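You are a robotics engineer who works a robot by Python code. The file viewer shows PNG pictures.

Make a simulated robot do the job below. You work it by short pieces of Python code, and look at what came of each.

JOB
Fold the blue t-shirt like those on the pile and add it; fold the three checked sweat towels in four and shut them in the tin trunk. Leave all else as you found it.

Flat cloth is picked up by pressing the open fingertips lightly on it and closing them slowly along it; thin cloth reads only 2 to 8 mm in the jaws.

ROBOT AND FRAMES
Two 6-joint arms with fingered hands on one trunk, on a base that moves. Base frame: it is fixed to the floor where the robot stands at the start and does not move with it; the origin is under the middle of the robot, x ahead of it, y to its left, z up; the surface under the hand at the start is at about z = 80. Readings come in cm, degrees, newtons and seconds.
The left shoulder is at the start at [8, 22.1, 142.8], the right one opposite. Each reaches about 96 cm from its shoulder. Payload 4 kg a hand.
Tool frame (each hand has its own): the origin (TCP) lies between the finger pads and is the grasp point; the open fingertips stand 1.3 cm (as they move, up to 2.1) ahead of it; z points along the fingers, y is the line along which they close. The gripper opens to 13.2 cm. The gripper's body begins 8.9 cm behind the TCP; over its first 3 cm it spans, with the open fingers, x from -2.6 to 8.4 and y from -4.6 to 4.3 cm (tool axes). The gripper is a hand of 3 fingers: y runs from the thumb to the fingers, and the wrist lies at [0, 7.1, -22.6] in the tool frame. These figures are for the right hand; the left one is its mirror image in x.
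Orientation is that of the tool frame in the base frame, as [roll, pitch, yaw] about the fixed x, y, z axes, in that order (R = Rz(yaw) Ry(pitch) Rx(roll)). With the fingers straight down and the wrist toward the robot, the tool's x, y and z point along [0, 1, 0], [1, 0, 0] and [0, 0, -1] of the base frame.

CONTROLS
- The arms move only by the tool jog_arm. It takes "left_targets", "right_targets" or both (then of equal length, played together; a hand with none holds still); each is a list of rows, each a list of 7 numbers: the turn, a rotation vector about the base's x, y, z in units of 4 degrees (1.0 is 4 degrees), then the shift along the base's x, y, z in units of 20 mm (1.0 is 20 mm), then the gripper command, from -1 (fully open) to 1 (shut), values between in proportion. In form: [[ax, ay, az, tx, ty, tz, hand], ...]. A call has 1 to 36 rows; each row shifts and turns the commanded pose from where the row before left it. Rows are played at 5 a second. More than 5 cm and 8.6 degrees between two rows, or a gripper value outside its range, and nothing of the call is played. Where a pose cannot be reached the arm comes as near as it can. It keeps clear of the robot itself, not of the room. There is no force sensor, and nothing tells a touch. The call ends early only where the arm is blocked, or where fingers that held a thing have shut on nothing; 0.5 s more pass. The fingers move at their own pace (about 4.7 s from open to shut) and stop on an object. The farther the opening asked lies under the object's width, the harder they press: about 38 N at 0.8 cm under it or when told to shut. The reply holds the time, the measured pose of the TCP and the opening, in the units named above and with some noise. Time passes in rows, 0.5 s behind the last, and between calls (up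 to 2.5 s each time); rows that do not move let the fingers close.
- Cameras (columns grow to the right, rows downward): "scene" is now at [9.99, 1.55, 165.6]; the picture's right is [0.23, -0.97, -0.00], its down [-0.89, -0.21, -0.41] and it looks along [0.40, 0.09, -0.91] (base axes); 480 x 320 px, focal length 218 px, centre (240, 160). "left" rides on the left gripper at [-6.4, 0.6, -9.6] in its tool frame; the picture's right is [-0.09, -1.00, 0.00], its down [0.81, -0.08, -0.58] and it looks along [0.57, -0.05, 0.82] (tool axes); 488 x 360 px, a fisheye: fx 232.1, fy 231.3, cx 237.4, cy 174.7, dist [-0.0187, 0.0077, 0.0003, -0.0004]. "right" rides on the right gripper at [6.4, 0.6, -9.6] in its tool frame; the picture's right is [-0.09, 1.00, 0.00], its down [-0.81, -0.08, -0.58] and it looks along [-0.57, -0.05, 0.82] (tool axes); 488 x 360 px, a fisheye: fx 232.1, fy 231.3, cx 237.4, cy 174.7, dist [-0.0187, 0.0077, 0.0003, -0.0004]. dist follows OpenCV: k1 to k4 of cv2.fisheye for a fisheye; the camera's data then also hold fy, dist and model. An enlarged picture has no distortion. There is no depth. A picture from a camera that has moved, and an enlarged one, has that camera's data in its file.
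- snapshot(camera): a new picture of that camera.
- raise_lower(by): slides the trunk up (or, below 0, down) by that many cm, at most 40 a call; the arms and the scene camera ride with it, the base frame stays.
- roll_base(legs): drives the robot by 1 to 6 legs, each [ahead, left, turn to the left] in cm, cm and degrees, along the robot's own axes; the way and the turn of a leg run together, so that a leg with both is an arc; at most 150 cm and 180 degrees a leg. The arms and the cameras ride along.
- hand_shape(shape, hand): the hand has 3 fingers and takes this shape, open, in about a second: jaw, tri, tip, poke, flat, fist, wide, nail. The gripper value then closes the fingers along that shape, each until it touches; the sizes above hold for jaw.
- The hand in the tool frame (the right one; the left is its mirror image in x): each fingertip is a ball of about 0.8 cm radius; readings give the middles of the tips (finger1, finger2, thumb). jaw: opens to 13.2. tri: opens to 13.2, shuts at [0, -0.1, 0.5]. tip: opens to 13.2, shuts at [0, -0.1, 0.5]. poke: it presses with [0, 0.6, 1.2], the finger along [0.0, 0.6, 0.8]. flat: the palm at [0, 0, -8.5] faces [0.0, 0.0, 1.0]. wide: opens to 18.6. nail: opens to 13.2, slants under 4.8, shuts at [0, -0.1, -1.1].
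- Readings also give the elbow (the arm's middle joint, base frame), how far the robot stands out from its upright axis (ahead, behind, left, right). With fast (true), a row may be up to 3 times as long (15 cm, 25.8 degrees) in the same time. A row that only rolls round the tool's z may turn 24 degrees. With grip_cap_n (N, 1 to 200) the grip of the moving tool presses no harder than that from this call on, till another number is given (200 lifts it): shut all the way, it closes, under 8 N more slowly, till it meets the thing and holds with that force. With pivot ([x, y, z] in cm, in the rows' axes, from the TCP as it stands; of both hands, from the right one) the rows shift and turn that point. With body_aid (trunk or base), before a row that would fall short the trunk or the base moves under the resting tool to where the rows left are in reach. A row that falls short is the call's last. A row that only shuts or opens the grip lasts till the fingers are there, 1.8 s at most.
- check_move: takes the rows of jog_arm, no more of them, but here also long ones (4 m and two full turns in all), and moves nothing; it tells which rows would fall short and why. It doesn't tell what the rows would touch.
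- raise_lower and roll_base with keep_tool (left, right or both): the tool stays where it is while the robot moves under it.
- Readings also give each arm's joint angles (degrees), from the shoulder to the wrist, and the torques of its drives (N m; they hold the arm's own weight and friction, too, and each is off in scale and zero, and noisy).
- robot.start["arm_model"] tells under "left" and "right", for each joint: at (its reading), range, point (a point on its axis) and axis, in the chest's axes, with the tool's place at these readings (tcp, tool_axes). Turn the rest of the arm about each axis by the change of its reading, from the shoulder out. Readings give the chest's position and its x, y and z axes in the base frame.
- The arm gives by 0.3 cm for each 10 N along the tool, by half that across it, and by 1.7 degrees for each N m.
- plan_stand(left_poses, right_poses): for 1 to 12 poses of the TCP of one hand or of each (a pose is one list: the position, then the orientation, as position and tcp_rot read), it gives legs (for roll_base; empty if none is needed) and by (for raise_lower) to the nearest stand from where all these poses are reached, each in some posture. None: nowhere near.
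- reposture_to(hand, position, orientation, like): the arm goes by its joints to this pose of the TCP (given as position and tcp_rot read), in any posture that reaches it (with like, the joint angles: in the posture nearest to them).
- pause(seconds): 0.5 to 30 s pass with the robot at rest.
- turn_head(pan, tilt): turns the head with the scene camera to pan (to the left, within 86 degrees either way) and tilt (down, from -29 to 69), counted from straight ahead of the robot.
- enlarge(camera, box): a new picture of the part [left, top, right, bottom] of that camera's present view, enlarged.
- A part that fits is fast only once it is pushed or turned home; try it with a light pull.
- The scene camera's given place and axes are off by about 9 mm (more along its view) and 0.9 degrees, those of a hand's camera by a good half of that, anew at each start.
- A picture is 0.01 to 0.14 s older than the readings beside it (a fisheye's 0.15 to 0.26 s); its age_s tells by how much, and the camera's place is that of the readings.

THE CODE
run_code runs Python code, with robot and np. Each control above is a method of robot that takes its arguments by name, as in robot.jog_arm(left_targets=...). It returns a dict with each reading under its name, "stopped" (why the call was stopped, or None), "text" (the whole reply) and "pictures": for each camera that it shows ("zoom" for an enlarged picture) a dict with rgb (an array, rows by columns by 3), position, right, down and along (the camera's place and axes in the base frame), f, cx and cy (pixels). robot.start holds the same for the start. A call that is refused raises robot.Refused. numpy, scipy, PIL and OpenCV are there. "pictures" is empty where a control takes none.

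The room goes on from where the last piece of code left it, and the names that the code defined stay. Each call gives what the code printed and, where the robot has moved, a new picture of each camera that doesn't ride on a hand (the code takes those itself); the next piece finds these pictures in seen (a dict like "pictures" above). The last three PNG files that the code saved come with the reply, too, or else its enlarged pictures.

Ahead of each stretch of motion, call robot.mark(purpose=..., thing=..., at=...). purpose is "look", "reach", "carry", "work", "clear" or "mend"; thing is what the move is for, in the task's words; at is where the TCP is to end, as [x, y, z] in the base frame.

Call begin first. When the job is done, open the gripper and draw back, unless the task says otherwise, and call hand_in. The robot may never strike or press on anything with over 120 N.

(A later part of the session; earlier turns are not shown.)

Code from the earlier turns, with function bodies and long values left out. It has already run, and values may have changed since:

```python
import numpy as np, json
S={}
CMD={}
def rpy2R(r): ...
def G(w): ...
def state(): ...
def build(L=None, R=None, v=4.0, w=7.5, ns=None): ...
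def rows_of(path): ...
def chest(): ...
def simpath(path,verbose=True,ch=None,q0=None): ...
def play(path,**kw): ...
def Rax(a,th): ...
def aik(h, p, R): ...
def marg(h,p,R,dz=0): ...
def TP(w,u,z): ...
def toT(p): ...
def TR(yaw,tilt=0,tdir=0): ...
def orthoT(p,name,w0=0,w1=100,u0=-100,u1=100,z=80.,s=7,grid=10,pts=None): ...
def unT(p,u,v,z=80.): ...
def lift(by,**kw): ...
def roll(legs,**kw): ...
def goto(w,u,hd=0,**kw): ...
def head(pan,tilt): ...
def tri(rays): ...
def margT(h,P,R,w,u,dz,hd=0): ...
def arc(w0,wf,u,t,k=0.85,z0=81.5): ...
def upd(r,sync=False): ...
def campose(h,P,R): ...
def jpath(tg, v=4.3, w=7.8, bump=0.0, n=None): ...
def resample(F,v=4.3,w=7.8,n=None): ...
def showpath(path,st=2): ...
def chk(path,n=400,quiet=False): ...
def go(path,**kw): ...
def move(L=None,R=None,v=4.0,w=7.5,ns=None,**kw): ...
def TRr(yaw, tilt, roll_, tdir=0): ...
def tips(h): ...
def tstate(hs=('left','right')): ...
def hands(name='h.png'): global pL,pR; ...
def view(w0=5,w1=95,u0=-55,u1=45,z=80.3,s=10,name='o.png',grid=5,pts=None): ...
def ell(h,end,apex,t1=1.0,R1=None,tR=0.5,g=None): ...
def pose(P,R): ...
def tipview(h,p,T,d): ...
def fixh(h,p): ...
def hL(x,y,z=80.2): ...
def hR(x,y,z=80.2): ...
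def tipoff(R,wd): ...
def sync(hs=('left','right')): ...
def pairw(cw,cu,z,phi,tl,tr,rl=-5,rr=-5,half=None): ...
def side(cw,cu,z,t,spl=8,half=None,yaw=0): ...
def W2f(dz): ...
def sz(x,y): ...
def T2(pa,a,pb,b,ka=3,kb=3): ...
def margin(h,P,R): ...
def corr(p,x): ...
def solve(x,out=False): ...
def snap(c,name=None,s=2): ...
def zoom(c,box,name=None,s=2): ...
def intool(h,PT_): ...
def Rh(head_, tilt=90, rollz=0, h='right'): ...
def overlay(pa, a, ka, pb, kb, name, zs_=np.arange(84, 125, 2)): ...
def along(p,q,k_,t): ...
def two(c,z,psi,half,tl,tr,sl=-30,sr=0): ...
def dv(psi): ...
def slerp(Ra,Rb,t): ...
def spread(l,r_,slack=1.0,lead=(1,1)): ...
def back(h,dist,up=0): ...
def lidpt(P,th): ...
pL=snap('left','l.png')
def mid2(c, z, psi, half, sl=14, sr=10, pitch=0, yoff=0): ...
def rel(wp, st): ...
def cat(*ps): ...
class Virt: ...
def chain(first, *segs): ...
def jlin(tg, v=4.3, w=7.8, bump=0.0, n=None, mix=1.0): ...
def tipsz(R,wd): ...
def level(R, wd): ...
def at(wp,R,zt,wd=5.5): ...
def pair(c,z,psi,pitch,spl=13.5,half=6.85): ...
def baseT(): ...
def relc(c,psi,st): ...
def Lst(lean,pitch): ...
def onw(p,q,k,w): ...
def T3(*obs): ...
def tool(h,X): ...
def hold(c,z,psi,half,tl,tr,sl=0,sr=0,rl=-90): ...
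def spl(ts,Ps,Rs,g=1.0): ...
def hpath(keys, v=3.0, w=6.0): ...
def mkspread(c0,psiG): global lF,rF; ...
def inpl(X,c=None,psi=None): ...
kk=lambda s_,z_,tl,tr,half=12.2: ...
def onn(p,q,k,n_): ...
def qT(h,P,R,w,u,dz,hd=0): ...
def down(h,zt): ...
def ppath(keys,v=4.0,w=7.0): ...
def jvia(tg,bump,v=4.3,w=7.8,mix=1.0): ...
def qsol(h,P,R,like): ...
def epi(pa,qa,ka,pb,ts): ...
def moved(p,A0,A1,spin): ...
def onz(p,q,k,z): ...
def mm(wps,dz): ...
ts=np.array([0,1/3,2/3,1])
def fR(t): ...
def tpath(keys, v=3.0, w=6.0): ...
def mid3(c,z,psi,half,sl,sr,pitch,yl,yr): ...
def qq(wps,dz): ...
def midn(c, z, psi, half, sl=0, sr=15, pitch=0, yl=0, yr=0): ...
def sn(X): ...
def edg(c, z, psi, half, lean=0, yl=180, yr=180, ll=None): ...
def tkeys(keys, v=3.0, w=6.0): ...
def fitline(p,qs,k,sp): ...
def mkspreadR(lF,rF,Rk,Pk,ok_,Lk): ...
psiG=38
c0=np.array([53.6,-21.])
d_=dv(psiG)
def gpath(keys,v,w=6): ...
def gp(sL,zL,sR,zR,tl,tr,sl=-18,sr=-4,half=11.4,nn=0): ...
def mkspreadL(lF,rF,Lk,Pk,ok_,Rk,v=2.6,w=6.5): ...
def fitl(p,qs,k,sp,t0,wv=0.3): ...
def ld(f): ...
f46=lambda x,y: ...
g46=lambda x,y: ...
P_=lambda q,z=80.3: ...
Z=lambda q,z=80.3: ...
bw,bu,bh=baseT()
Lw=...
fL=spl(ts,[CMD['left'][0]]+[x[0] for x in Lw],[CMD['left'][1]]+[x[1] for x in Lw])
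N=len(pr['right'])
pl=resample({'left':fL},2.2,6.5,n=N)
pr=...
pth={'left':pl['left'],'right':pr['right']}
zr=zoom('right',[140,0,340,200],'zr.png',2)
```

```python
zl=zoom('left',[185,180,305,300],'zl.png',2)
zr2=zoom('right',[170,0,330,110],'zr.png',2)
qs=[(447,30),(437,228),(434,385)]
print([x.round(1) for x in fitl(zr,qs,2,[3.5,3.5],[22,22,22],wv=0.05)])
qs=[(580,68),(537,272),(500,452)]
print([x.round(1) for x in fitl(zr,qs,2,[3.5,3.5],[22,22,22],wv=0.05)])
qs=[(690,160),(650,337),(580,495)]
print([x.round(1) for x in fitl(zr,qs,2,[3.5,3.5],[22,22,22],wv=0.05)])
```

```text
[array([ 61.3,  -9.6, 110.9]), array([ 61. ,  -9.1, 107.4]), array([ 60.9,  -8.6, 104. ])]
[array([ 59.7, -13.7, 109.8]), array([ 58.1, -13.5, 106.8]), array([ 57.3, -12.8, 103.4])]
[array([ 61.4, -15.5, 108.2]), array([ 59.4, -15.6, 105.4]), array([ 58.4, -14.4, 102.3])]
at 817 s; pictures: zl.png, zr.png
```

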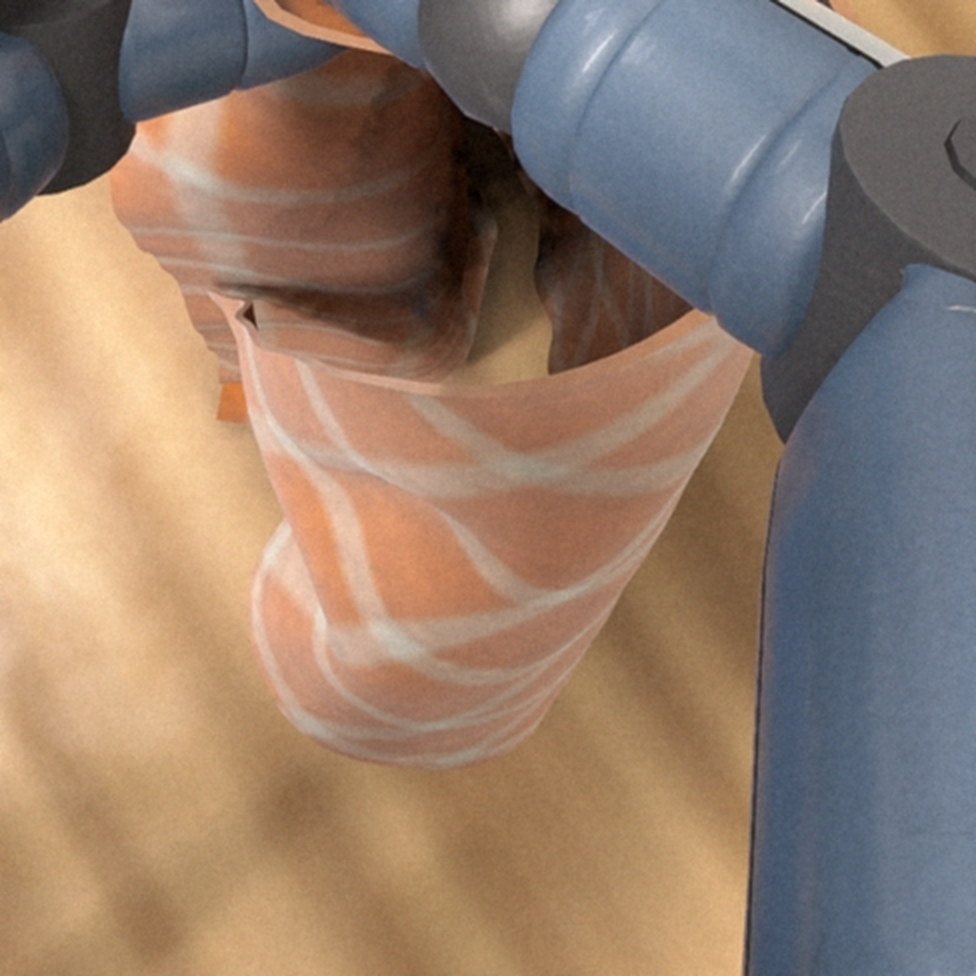

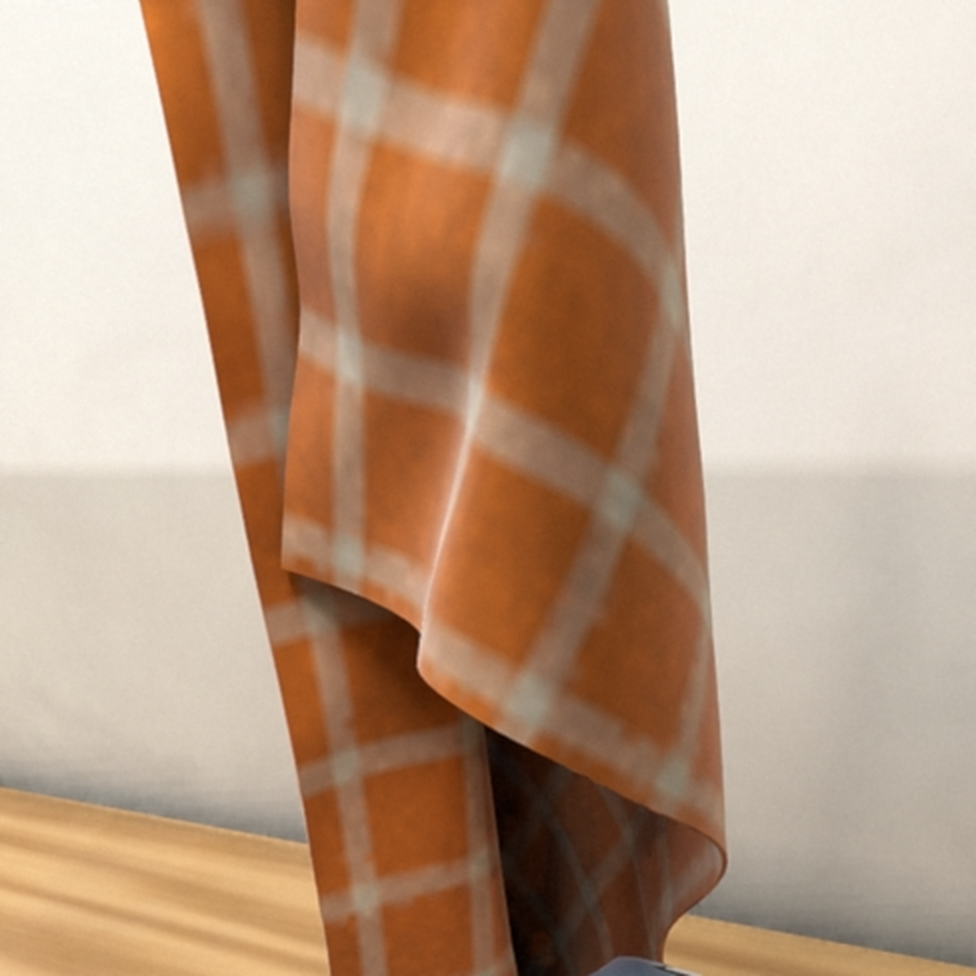

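```python
Lw=[(TP(69,-1,127),Rh(48,58,0,'left'),None),(TP(73,2,124),Rh(46,60,0,'left'),None),(TP(66,-8,114),Rh(44,62,0,'left'),None),(TP(57,-19,111),Rh(42,65,0,'left'),None)]
for a in Lw: print(round(margT('left',a[0],a[1],bw,bu,15.4)),qT('left',a[0],a[1],bw,bu,15.4))
Rt=(TP(45,-27,94),Rh(30,76),None); print(margT('right',Rt[0],Rt[1],bw,bu,15.4),qT('right',Rt[0],Rt[1],bw,bu,15.4),margT('right',TP(57,-18,92),Rt[1],bw,bu,15.4))
t4=np.array([0,.22,.38,.68,1])
fL=spl(t4,[CMD['left'][0]]+[x[0] for x in Lw],[CMD['left'][1]]+[x[1] for x in Lw])
pl=resample({'left':fL},2.3,6.5); N=len(pl['left'])
pr=build(R=[Rt],ns=[N])
pth={'left':pl['left'],'right':pr['right']}
showpath(pth,2); simpath(pth); print(chk(pth))
```

```text
36 [-18.  13.   0. 111. -21. -61. 131.]
44 [-12.  14.   0. 103. -16. -51. 126.]
21 [-28.   5.   0.  97. -40. -43. 151.]
-2 [-48.   3.   0.  93. -61. -52. 174.]
41.00028996098182 [  7. -17.   0.  74.  88. -74. -23.] 33.267384485228945
left [[63, -6, 123], [66, -4, 126], [69, -1, 127], [72, 2, 125], [72, 1, 121], [70, -2, 118], [68, -5, 116], [66, -9, 114], [63, -12, 112], [60, -16, 111], [57, -19, 111]]
right [[47, -19, 101], [47, -20, 100], [47, -21, 99], [46, -22, 99], [46, -22, 98], [46, -23, 97], [46, -24, 97], [46, -25, 96], [45, -25, 95], [45, -26, 95], [45, -27, 94]]
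left rows 21 maxerr 0.83 bad [20] qmin [-48.   4.   0.  91. -61. -65. 127.] qmax [-14.  16.   0. 111. -17. -42. 172.] end [-48.   4.   0.  91. -61. -52. 172.] step 4
right rows 21 maxerr 0.01 bad [] qmin [-10. -18.   0.  74.  87. -74. -22.] qmax [  9. -17.   0.  82.  99. -61. -22.] end [  9. -17.   0.  74.  87. -74. -22.] step 1
every row is in reach
True
at 817 s; pictures: scene
```

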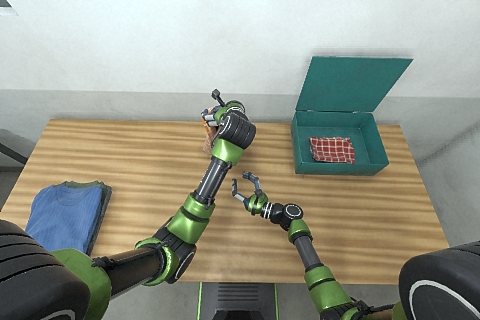

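```python
Lw=[(TP(57,-11,115),Rh(44,58,0,'left'),None),(TP(47,-18,111),Rh(30,62,0,'left'),None)]
Rw=[(TP(43,-23,97),Rh(31,80),None),(TP(37,-28,94),Rh(30,76),None)]
for a,b in zip(Lw,Rw): print(mm((a,b),15.4),qq((a,b),15.4))
pth=build(L=Lw,R=Rw,v=1.8); simpath(pth)
robot.mark(purpose='work',thing='orange sweat towel',at=[float(x) for x in Lw[-1][0].round(1)])
ok=go(pth)
tstate(); hands()
zs=zoom('scene',[195,120,285,220],'z.png',2)
zr=zoom('right',[140,0,360,220],'zr.png',2)
```

```text
[15, 44] [(-38, 110, -42, -54, 157), (-3, 80, 95, -67, -25)]
[3, 33] [(-57, 111, -55, -50, 169), (19, 80, 82, -82, -27)]
left rows 13 maxerr 0.00 bad [] qmin [-57. -13.   0. 109. -54. -63. 150.] qmax [-32.   6.   0. 111. -36. -50. 169.] end [-57. -13.   0. 110. -54. -50. 169.] step 3
right rows 13 maxerr 0.00 bad [] qmin [-10. -26.   0.  79.  83. -82. -27.] qmax [ 18. -18.   0.  82.  99. -62. -23.] end [ 18. -26.   0.  79.  83. -82. -27.] step 4
left T [ 46.99 -17.94 111.02] cmd-meas [ 0.01 -0.06 -0.02] w 0.34 tipz [111.19 109.12 110.23] tq [0.14, 7.46, -0.66, 8.19, -0.7, 0.39, -0.26]
right T [ 36.94 -27.75  94.12] cmd-meas [ 0.06 -0.25 -0.12] w 2.62 tipz [94.37 92.02 93.19] tq [-0.58, -0.19, 0.68, 7.26, 0.78, -0.6, -0.33]
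at 821 s; pictures: scene, h.png, z.png, zr.png
```

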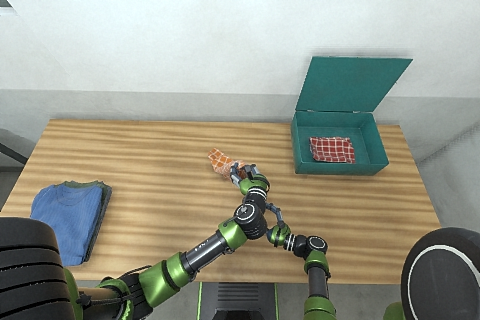

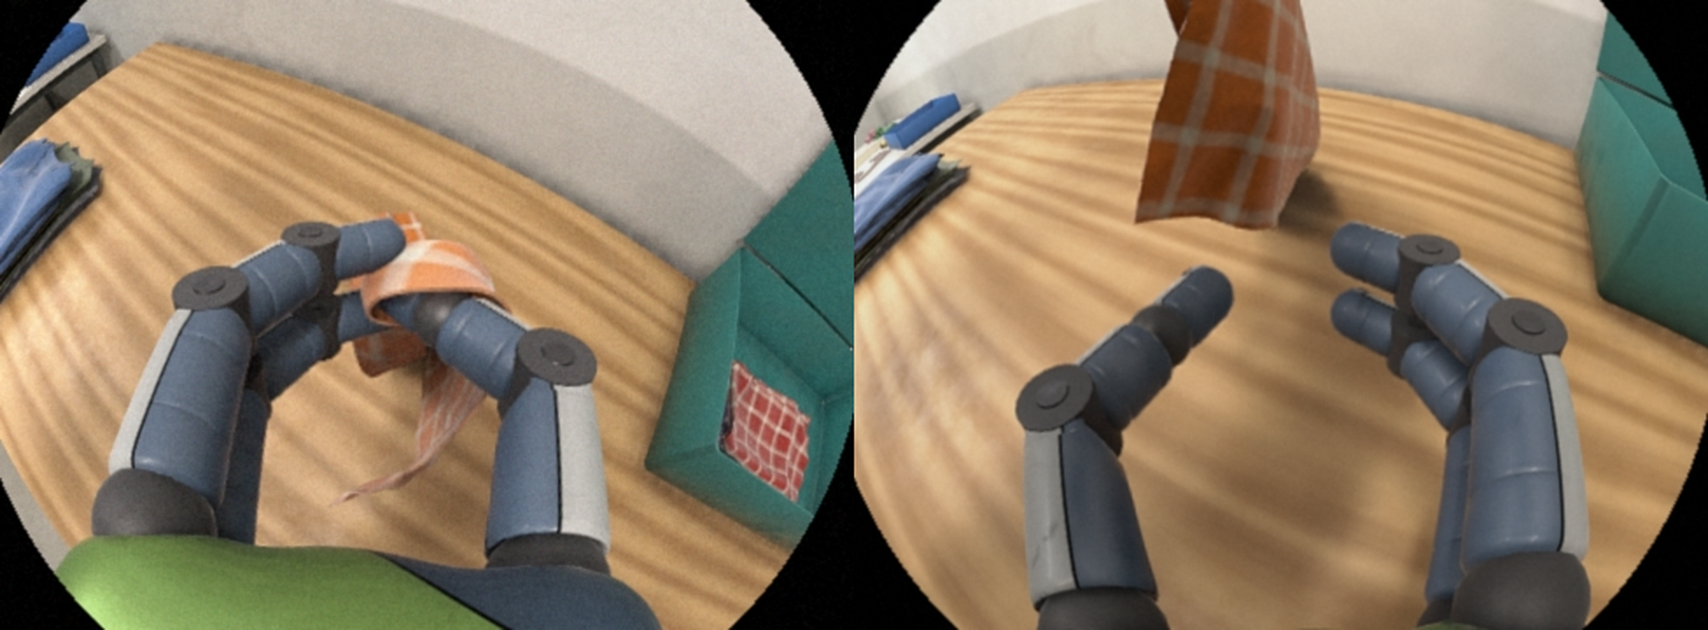

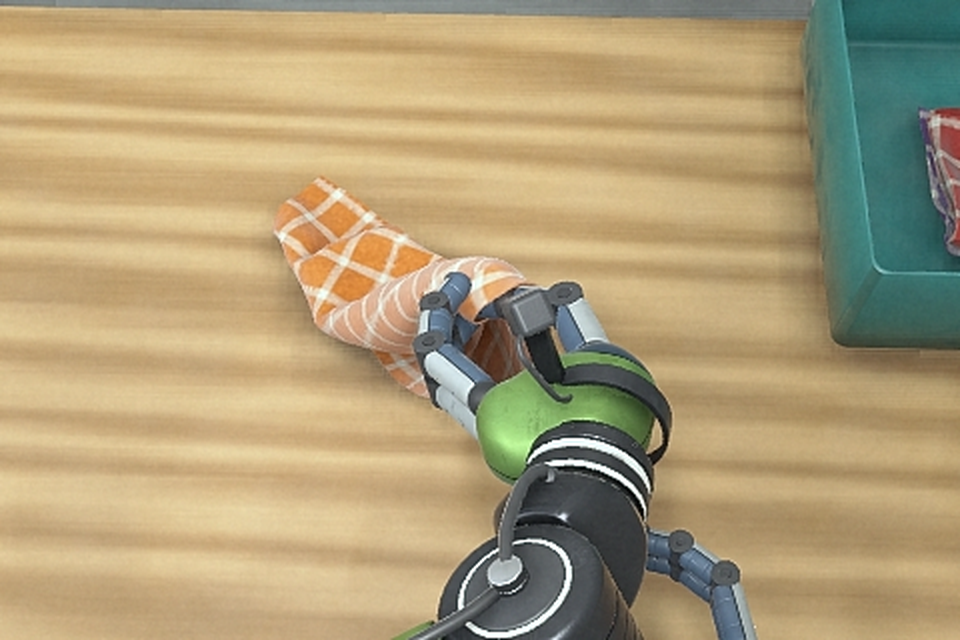

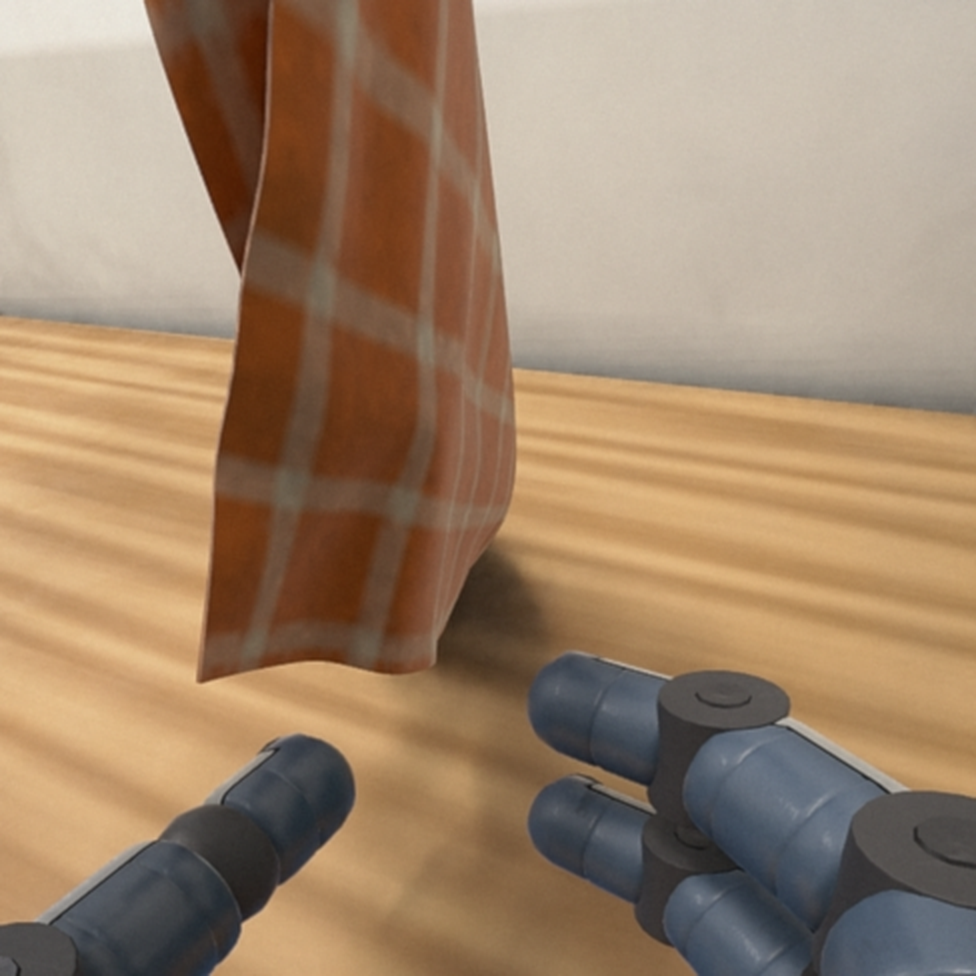

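```python
zl=zoom('left',[175,200,295,300],'zl.png',2)
X,e=T3((pL,(330,505),1.75),(zr,(197,683),2)); print('tip',X,e,tool('right',X))
X,e=T3((pL,(415,472),1.75),(zr,(435,665),2)); print('bend',X,e,tool('right',X))
for qs in([(347,35),(320,297),(287,492),(256,650)],[(437,125),(428,345),(405,508),(372,645)]):
    print([x.round(1) for x in fitl(zr,qs,2,[3.5,3.5,3.5],[17,17,17,17],wv=0.05)])
```

```text
tip [ 39.  -19.3  92. ] [0.34, 0.34] [-0.6 -6.3  6.3]
bend [ 44.5 -23.   89.7] [0.14, 0.14] [-2.1 -0.3  9.7]
[array([ 44.3, -22.6, 102.4]), array([ 43. , -22.2,  99.1]), array([ 41.6, -21.6,  96. ]), array([ 39.9, -21.2,  93. ])]
[array([ 44.4, -24.1, 101.3]), array([ 44.9, -23.4,  97.9]), array([ 44.4, -22.7,  94.5]), array([ 42.9, -22.3,  91.4])]
at 821 s; pictures: zl.png
```

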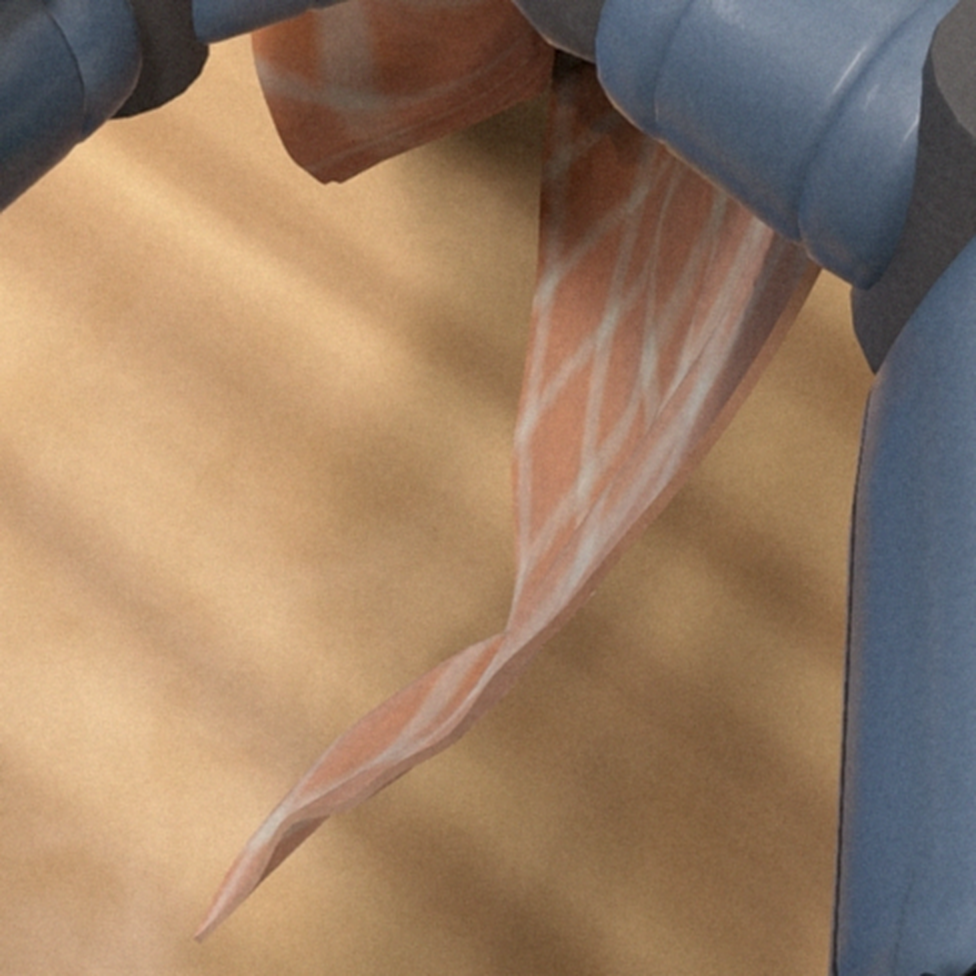

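```python
for hd_ in(-20,-10,0,10,20):
    print(hd_,[(tl_,round(margT('right',TP(40.5,-20.3,93),Rh(hd_,tl_),bw,bu,15.4)),round(margT('right',TP(*(np.array([40.5,-20.3])-6*dv(hd_)),95.5),Rh(hd_,tl_),bw,bu,15.4))) for tl_ in(55,62,70,78)],qT('right',TP(40.5,-20.3,93),Rh(hd_,66),bw,bu,15.4))
print('tip',T3((zl,(200,940),2),(zr,(197,683),2)))
print('x1',T3((zl,(290,808),2),(zr,(256,650),2)))
print('y1',T3((zl,(395,757),2),(zr,(372,645),2)))
print(S['right_joint angles'],S['right_elbow'] if 'right_elbow' in S else [k for k in S])
```

```text
-20 [(55, 15, 16), (62, 24, 21), (70, 32, 23), (78, 35, 21)] [ -69.  -14.    0.   77.  -92.  -43. -144.]
-10 [(55, 9, 12), (62, 26, 21), (70, 38, 24), (78, 39, 21)] [ -64.  -19.    0.   81. -102.  -30. -139.]
0 [(55, 6, 5), (62, 43, 23), (70, 28, 29), (78, 21, 26)] [ -56.  -22.    0.   83. -130.  -16. -119.]
10 [(55, 41, 32), (62, 41, 26), (70, 4, 21), (78, -9, 18)] [-44. -25.   0.  84. 145. -14. -43.]
20 [(55, 41, 31), (62, 41, 31), (70, 42, 32), (78, 34, 23)] [-30. -25.   0.  85. 105. -32. -13.]
tip (array([ 37.9, -21.3,  93.6]), [0.02, 0.02])
x1 (array([ 39.8, -21.4,  93.1]), [0.12, 0.12])
y1 (array([ 41.6, -22.8,  92.3]), [0.37, 0.37])
[18.1, -27.0, 0.0, 80.2, 82.4, -82.0, -27.0] [7.4, -36.9, 123.1]
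at 821 s; pictures: none, as the robot has not moved
```

```python
Rr=Rh(19,72); CL=TP(40.7,-21.5,94.7); PT=CL-0.5*Rr[:,2]
st=PT-5.2*Rr[:,2]+Rr@[0,-0.4,0]
print(toT(st))
pth=build(R=[(TP(34.6,-25.8,95.5),Rh(24,74),G(3.0)),(st,Rr,None)],v=1.3,w=4)
simpath(pth)
robot.mark(purpose='reach',thing='orange sweat towel',at=[float(x) for x in PT.round(1)])
ok=go(pth)
tstate(); hands()
zr=zoom('right',[150,30,350,230],'zr.png',2)
zl=zoom('left',[150,220,290,340],'zl.png',2)
```

```text
[ 35.4440956  -22.88670474  96.46139687]
right rows 6 maxerr 0.02 bad [] qmin [-34. -34.   0.  82.  86. -76. -32.] qmax [ 14. -29.   0.  91. 123. -30. -25.] end [-34. -34.   0.  91. 123. -30. -32.] step 11
left T [ 47.01 -17.99 111.06] cmd-meas [-0.01 -0.01 -0.06] w 0.34 tipz [111.23 109.16 110.27] tq [-0.23, 7.09, -0.04, 8.2, -0.82, 0.44, -0.28]
right T [ 35.46 -22.7   96.56] cmd-meas [-0.01 -0.19 -0.1 ] w 2.7 tipz [96.75 94.44 95.6 ] tq [-0.73, -3.24, -0.28, 7.7, 0.31, -0.57, -0.43]
at 823 s; pictures: scene, h.png, zr.png, zl.png
```

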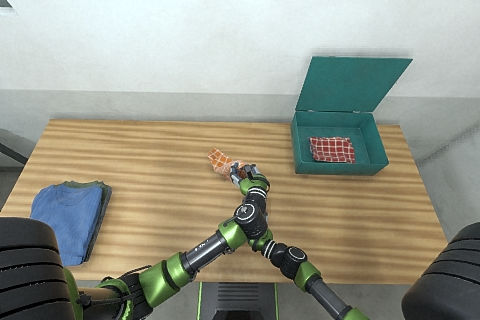

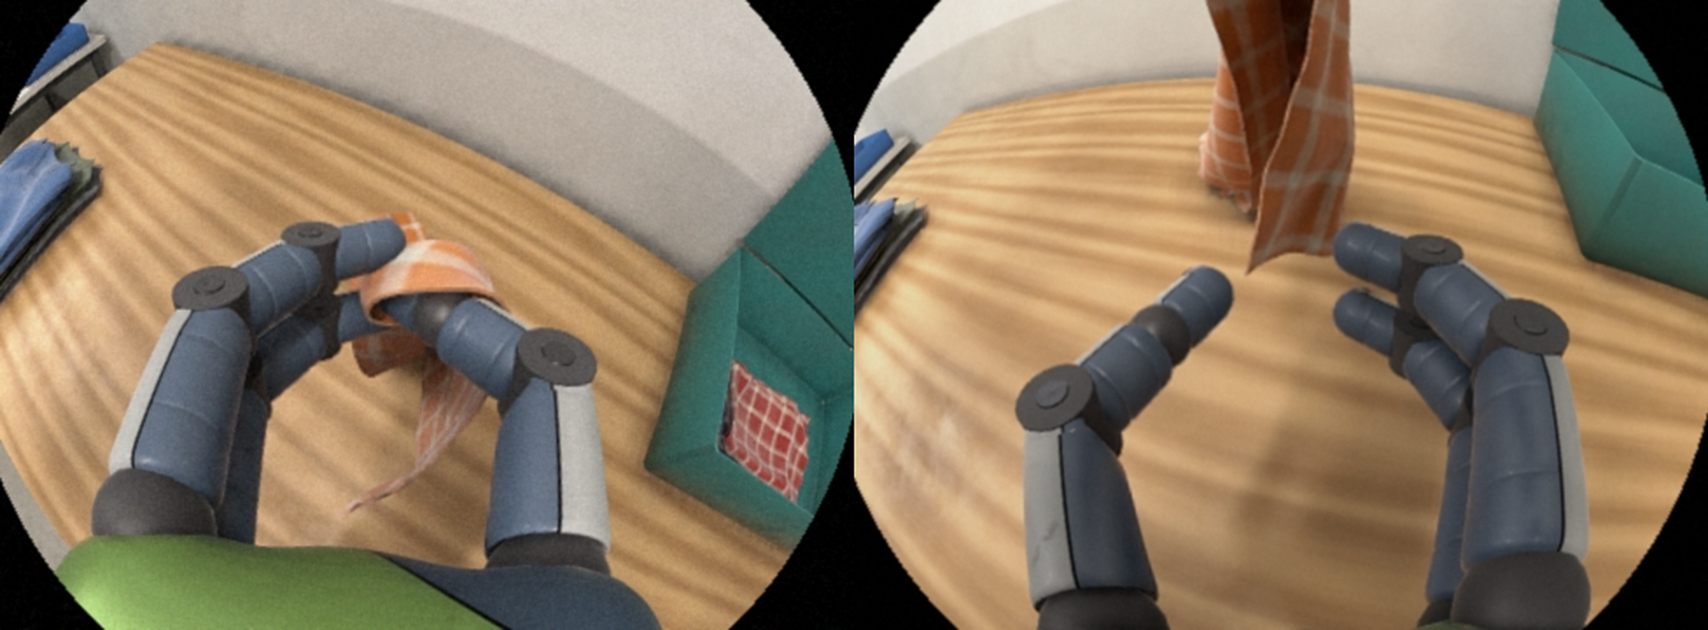

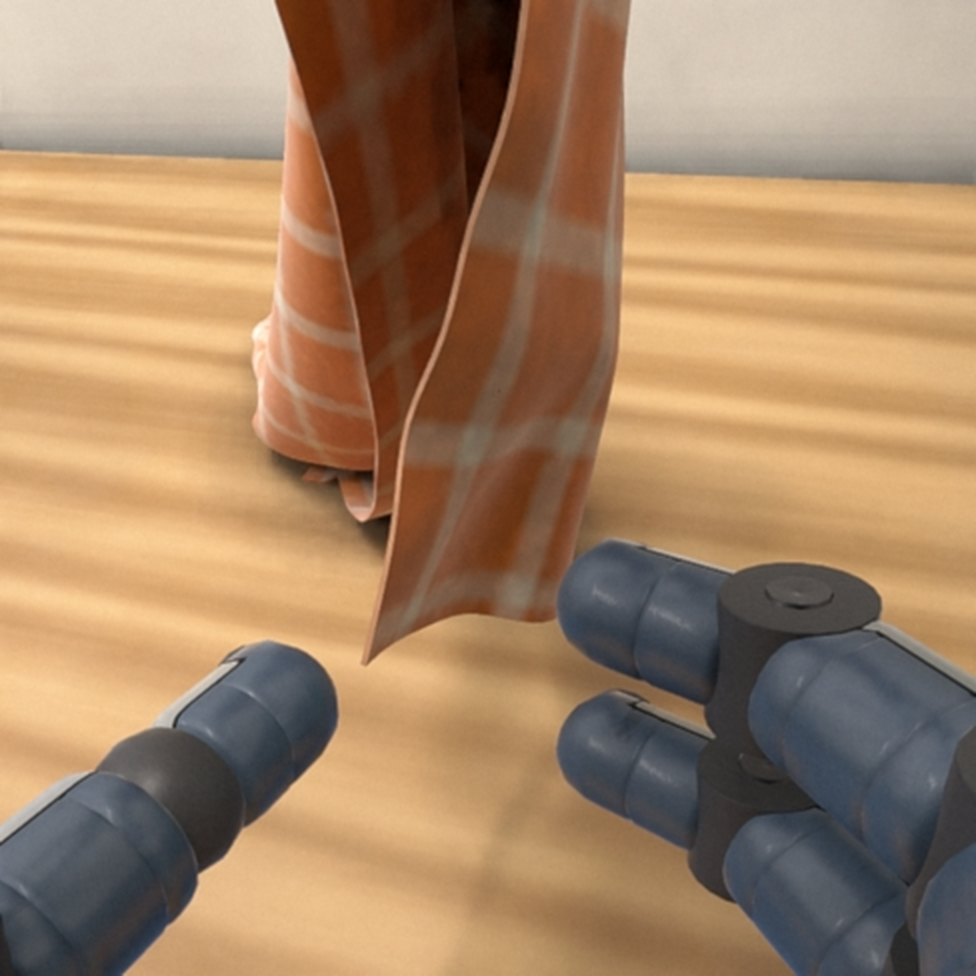

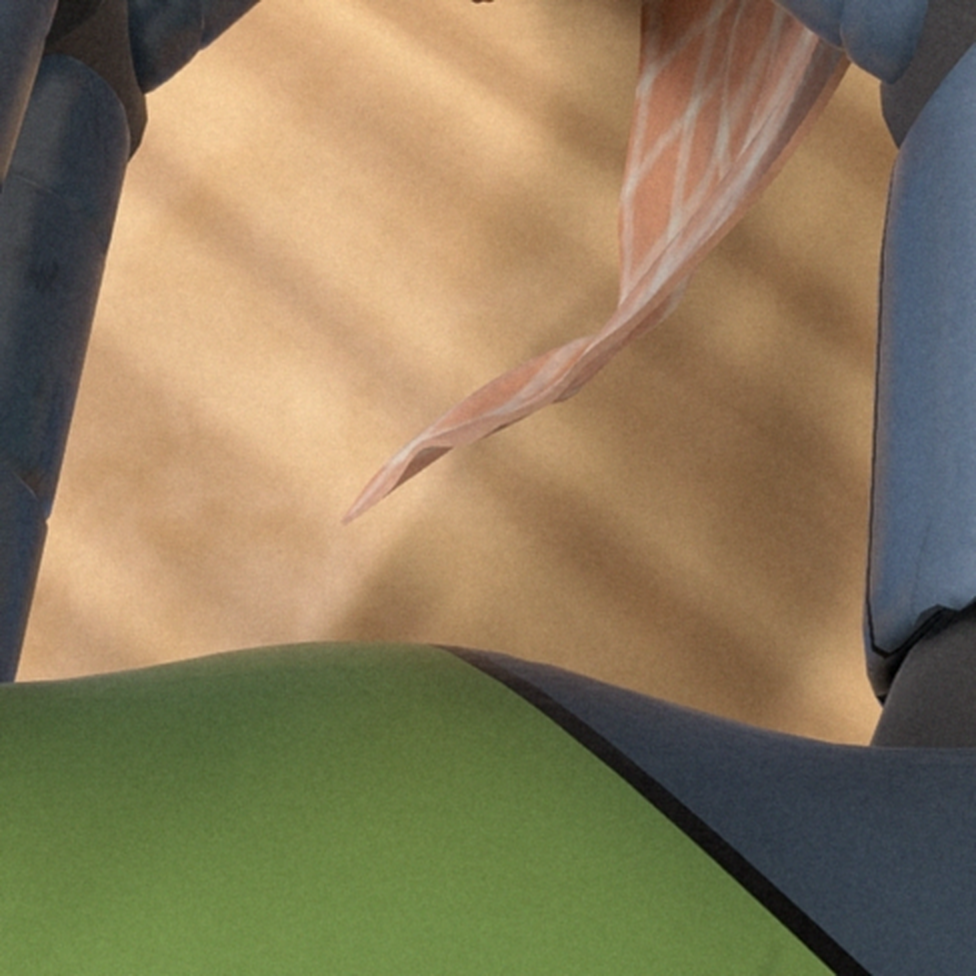

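```python
X,e=T3((zl,(343,524),2),(zr,(365,665),2)); print('tip',X,e,tool('right',X))
X,e=T3((zl,(412,448),2),(zr,(408,615),2)); print('x1',X,e,tool('right',X))
for x in fitl(zr,[(535,235),(472,440),(408,615)],2,[3.5,3.5],[15,15,15],wv=0.02): print(x.round(1),tool('right',x))
```

```text
tip [ 38.2 -20.1  93.8] [0.06, 0.06] [-1.6 -1.6  4.1]
x1 [ 39.9 -20.4  93.4] [0.1, 0.1] [-1.5 -0.7  5.7]
[ 38.9 -22.9 101.1] [5.4 1.3 1.6]
[ 39.5 -21.9  97.9] [2.5 0.5 3.5]
[ 38.8 -20.8  94.6] [-0.7 -0.7  4.2]
at 823 s; pictures: none, as the robot has not moved
```

```python
P0=CMD['right'][0].copy()
ok=move(R=[(P0+Rr@[0.3,-0.5,3.6],None,G(3.1)),(P0+Rr@[0.3,-0.15,5.4],None,None)],v=[1.2,0.7])
tstate(('right',)); hands()
zr=zoom('right',[160,70,340,250],'zr.png',2)
zl=zoom('left',[150,220,290,340],'zl.png',2)
```

```text
right T [ 40.4  -20.81  95.18] cmd-meas [-0.06 -0.23 -0.1 ] w 2.81 tipz [95.28 93.06 94.22] tq [-0.58, 1.09, 0.08, 7.36, 0.15, -0.56, -0.3]
at 825 s; pictures: scene, h.png, zr.png, zl.png
```

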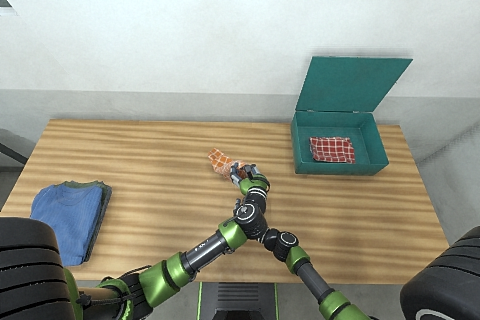

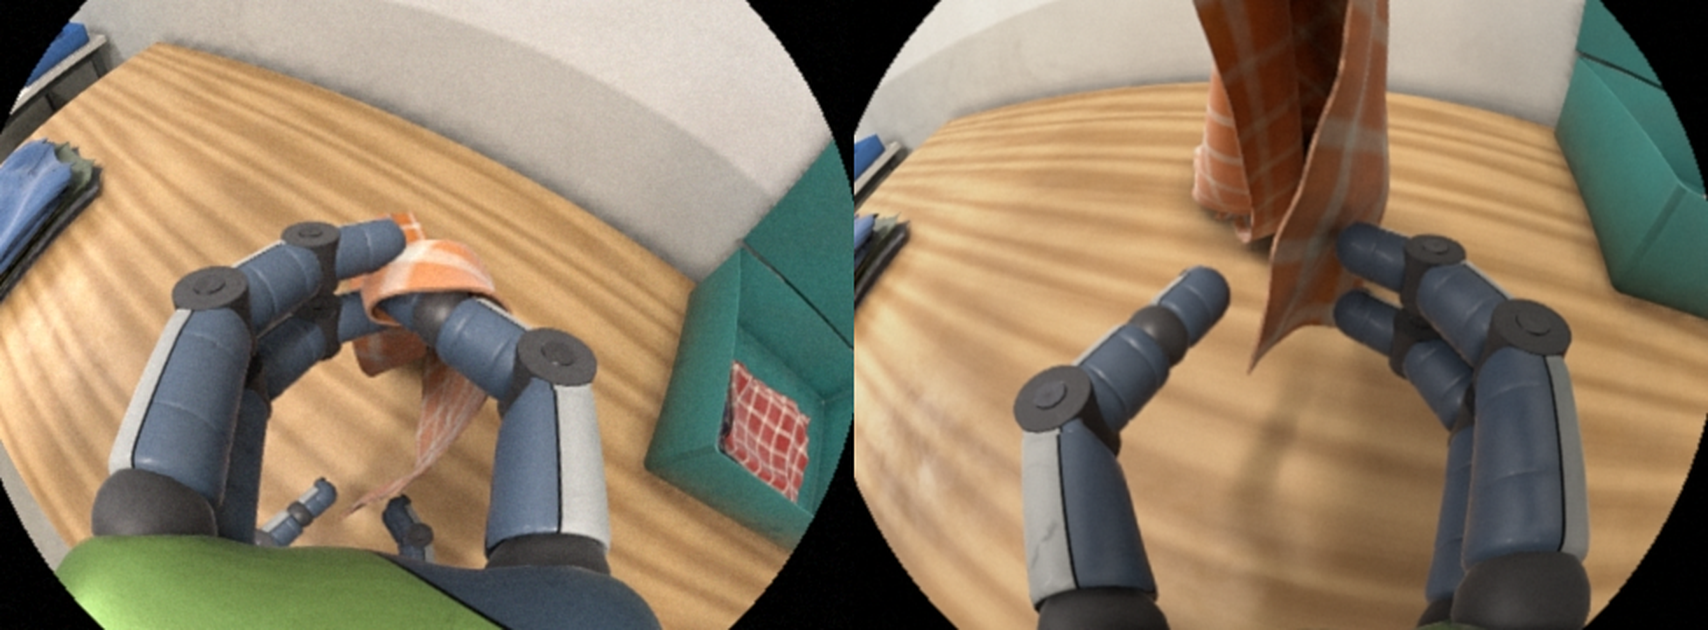

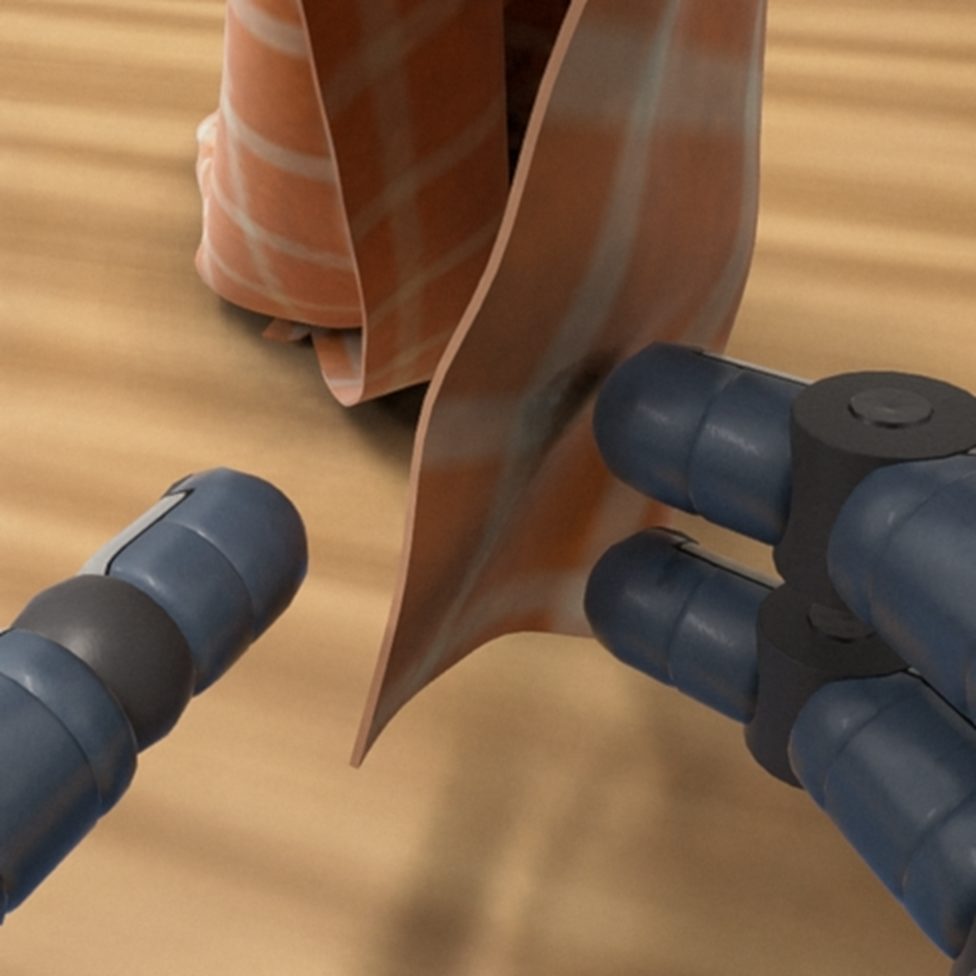

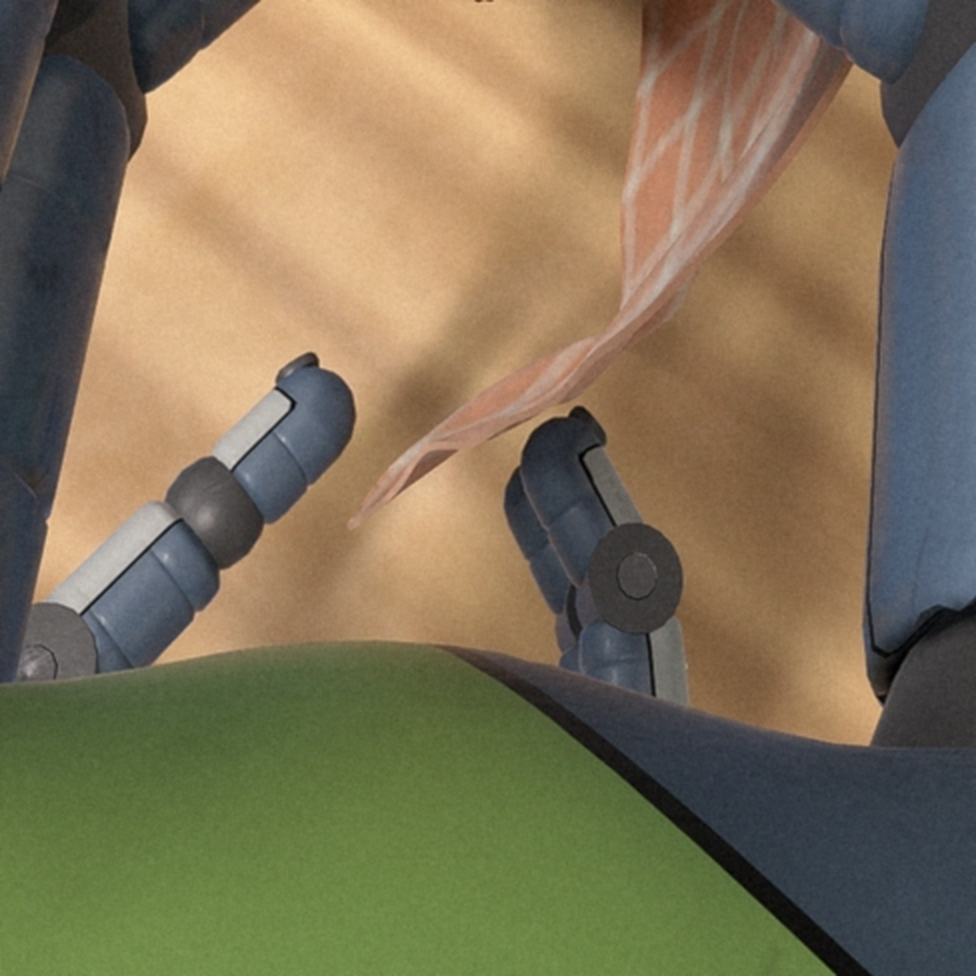

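```python
ok=move(R=[(CMD['right'][0]+Rr@[0,0.1,0.4],None,G(0.6)),(None,None,1.0)],ns=[6,3])
tstate(); hands()
lF,rF=two(c0-1*d_,126,psiG,11.9,80,80,-18,-2)
o=toT(CMD['right'][0]-CMD['left'][0]); print(o,np.linalg.norm(o))
pth=mkspreadL(lF,rF,[Rh(27,68,28,'left'),Rh(23,75,60,'left')],[TP(47,-15.5,119),TP(46,-13.3,124)],[(20,-85,-60),(22,-60,-30)],[Rh(27,78,-26),Rh(33,80,-58)])
showpath(pth,2); simpath(pth); print(chk(pth))
```

```text
left T [ 47.02 -17.98 111.05] cmd-meas [-0.02 -0.02 -0.05] w 0.34 tipz [111.22 109.15 110.26] tq [-0.39, 7.2, -0.37, 8.18, -0.77, 0.55, -0.2]
right T [ 40.75 -20.82  95.  ] cmd-meas [-0.02 -0.19 -0.05] w 0.84 tipz [95.3  93.01 94.18] tq [-0.48, 0.02, 0.37, 7.85, 0.34, -0.52, -0.2]
[ -6.26892712  -3.01337144 -16.04558474] 17.48830021572536
left [[47, -17, 115], [47, -16, 118], [47, -15, 120], [46, -14, 122], [46, -13, 124], [46, -13, 125], [46, -12, 126], [45, -12, 126]]
right [[44, -23, 98], [47, -25, 101], [50, -27, 104], [53, -28, 108], [55, -30, 112], [57, -30, 116], [59, -31, 121], [60, -31, 126]]
left rows 16 maxerr 0.00 bad [] qmin [ -55.  -14.    0.  115.  -47. -106.   55.] qmax [-51. -10.   0. 135. -27. -52. 156.] end [ -54.  -10.    0.  134.  -40. -106.   55.] step 12
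right rows 16 maxerr 0.01 bad [] qmin [-20. -26.   0.  87.  24. -91. -31.] qmax [  7.  -2.   0. 126.  99. -40. -15.] end [  4.  -2.   0. 126.  24. -91. -31.] step 11
every row is in reach
True
at 828 s; pictures: scene, h.png
```

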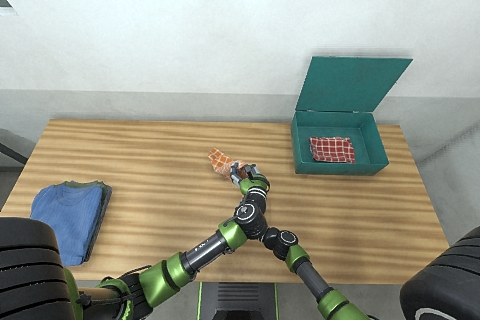

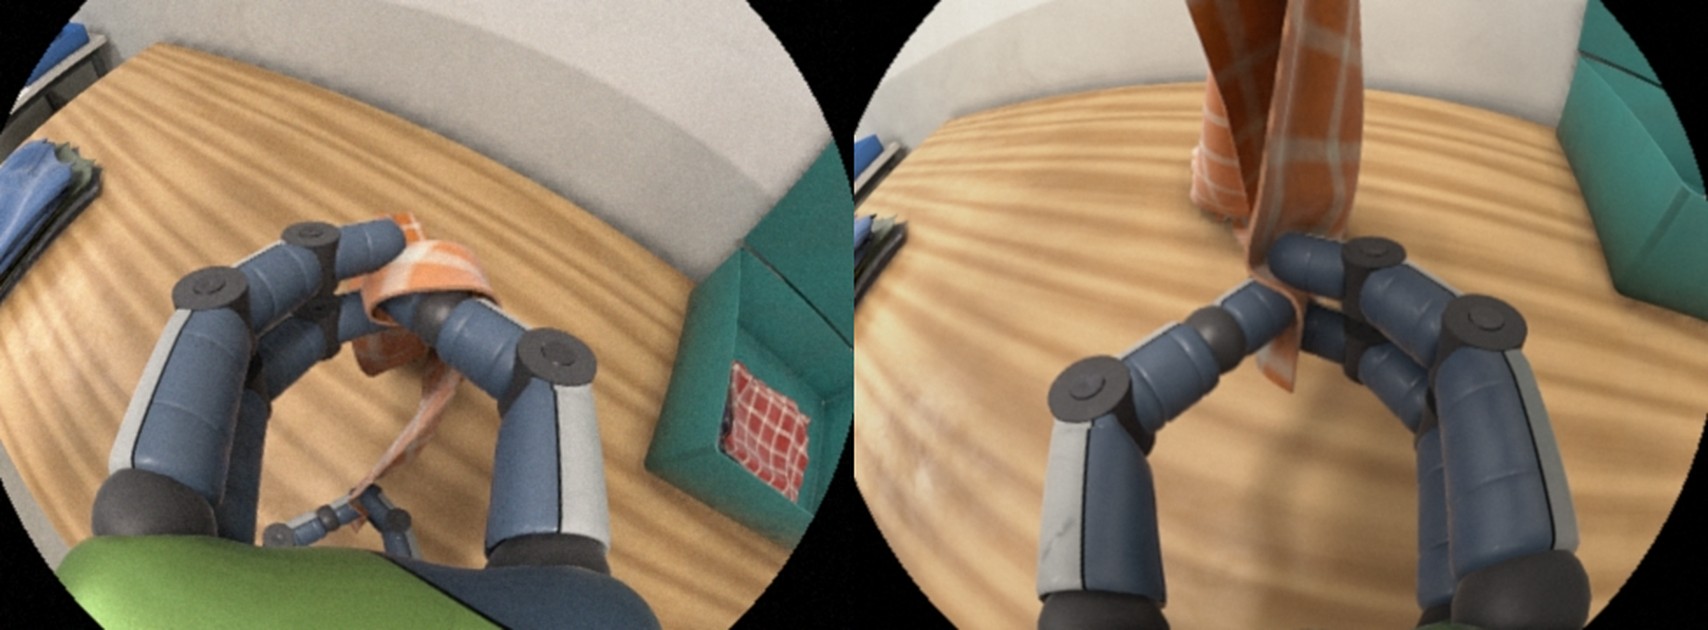

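```python
lF,rF=two(c0-1*d_,126,psiG,11.7,80,80,-18,-2)
pth=mkspreadL(lF,rF,[Rh(27,68,28,'left'),Rh(23,75,60,'left')],[TP(47,-15.5,119),TP(46,-13.3,124)],[(20,-95,-58),(22,-68,-28)],[Rh(27,78,-26),Rh(33,80,-58)],v=2.4)
robot.mark(purpose='work',thing='orange sweat towel',at=[float(x) for x in rF[0].round(1)])
ok=go(pth)
tstate(); hands()
zs=zoom('scene',[205,95,305,185],'z.png',2)
```

```text
left T [ 45.76 -12.51 126.02] cmd-meas [-0.15  0.11 -0.02] w 0.3 tipz [125.43 125.57 125.03] tq [-0.22, 4.79, -0.64, 7.39, -1.28, -0.41, 0.49]
right T [ 60.06 -30.52 126.08] cmd-meas [-0.04 -0.31 -0.08] w 0.68 tipz [125.52 125.75 124.99] tq [0.84, 14.9, -0.58, 8.97, -0.54, 0.69, 0.16]
at 833 s; pictures: scene, h.png, z.png
```

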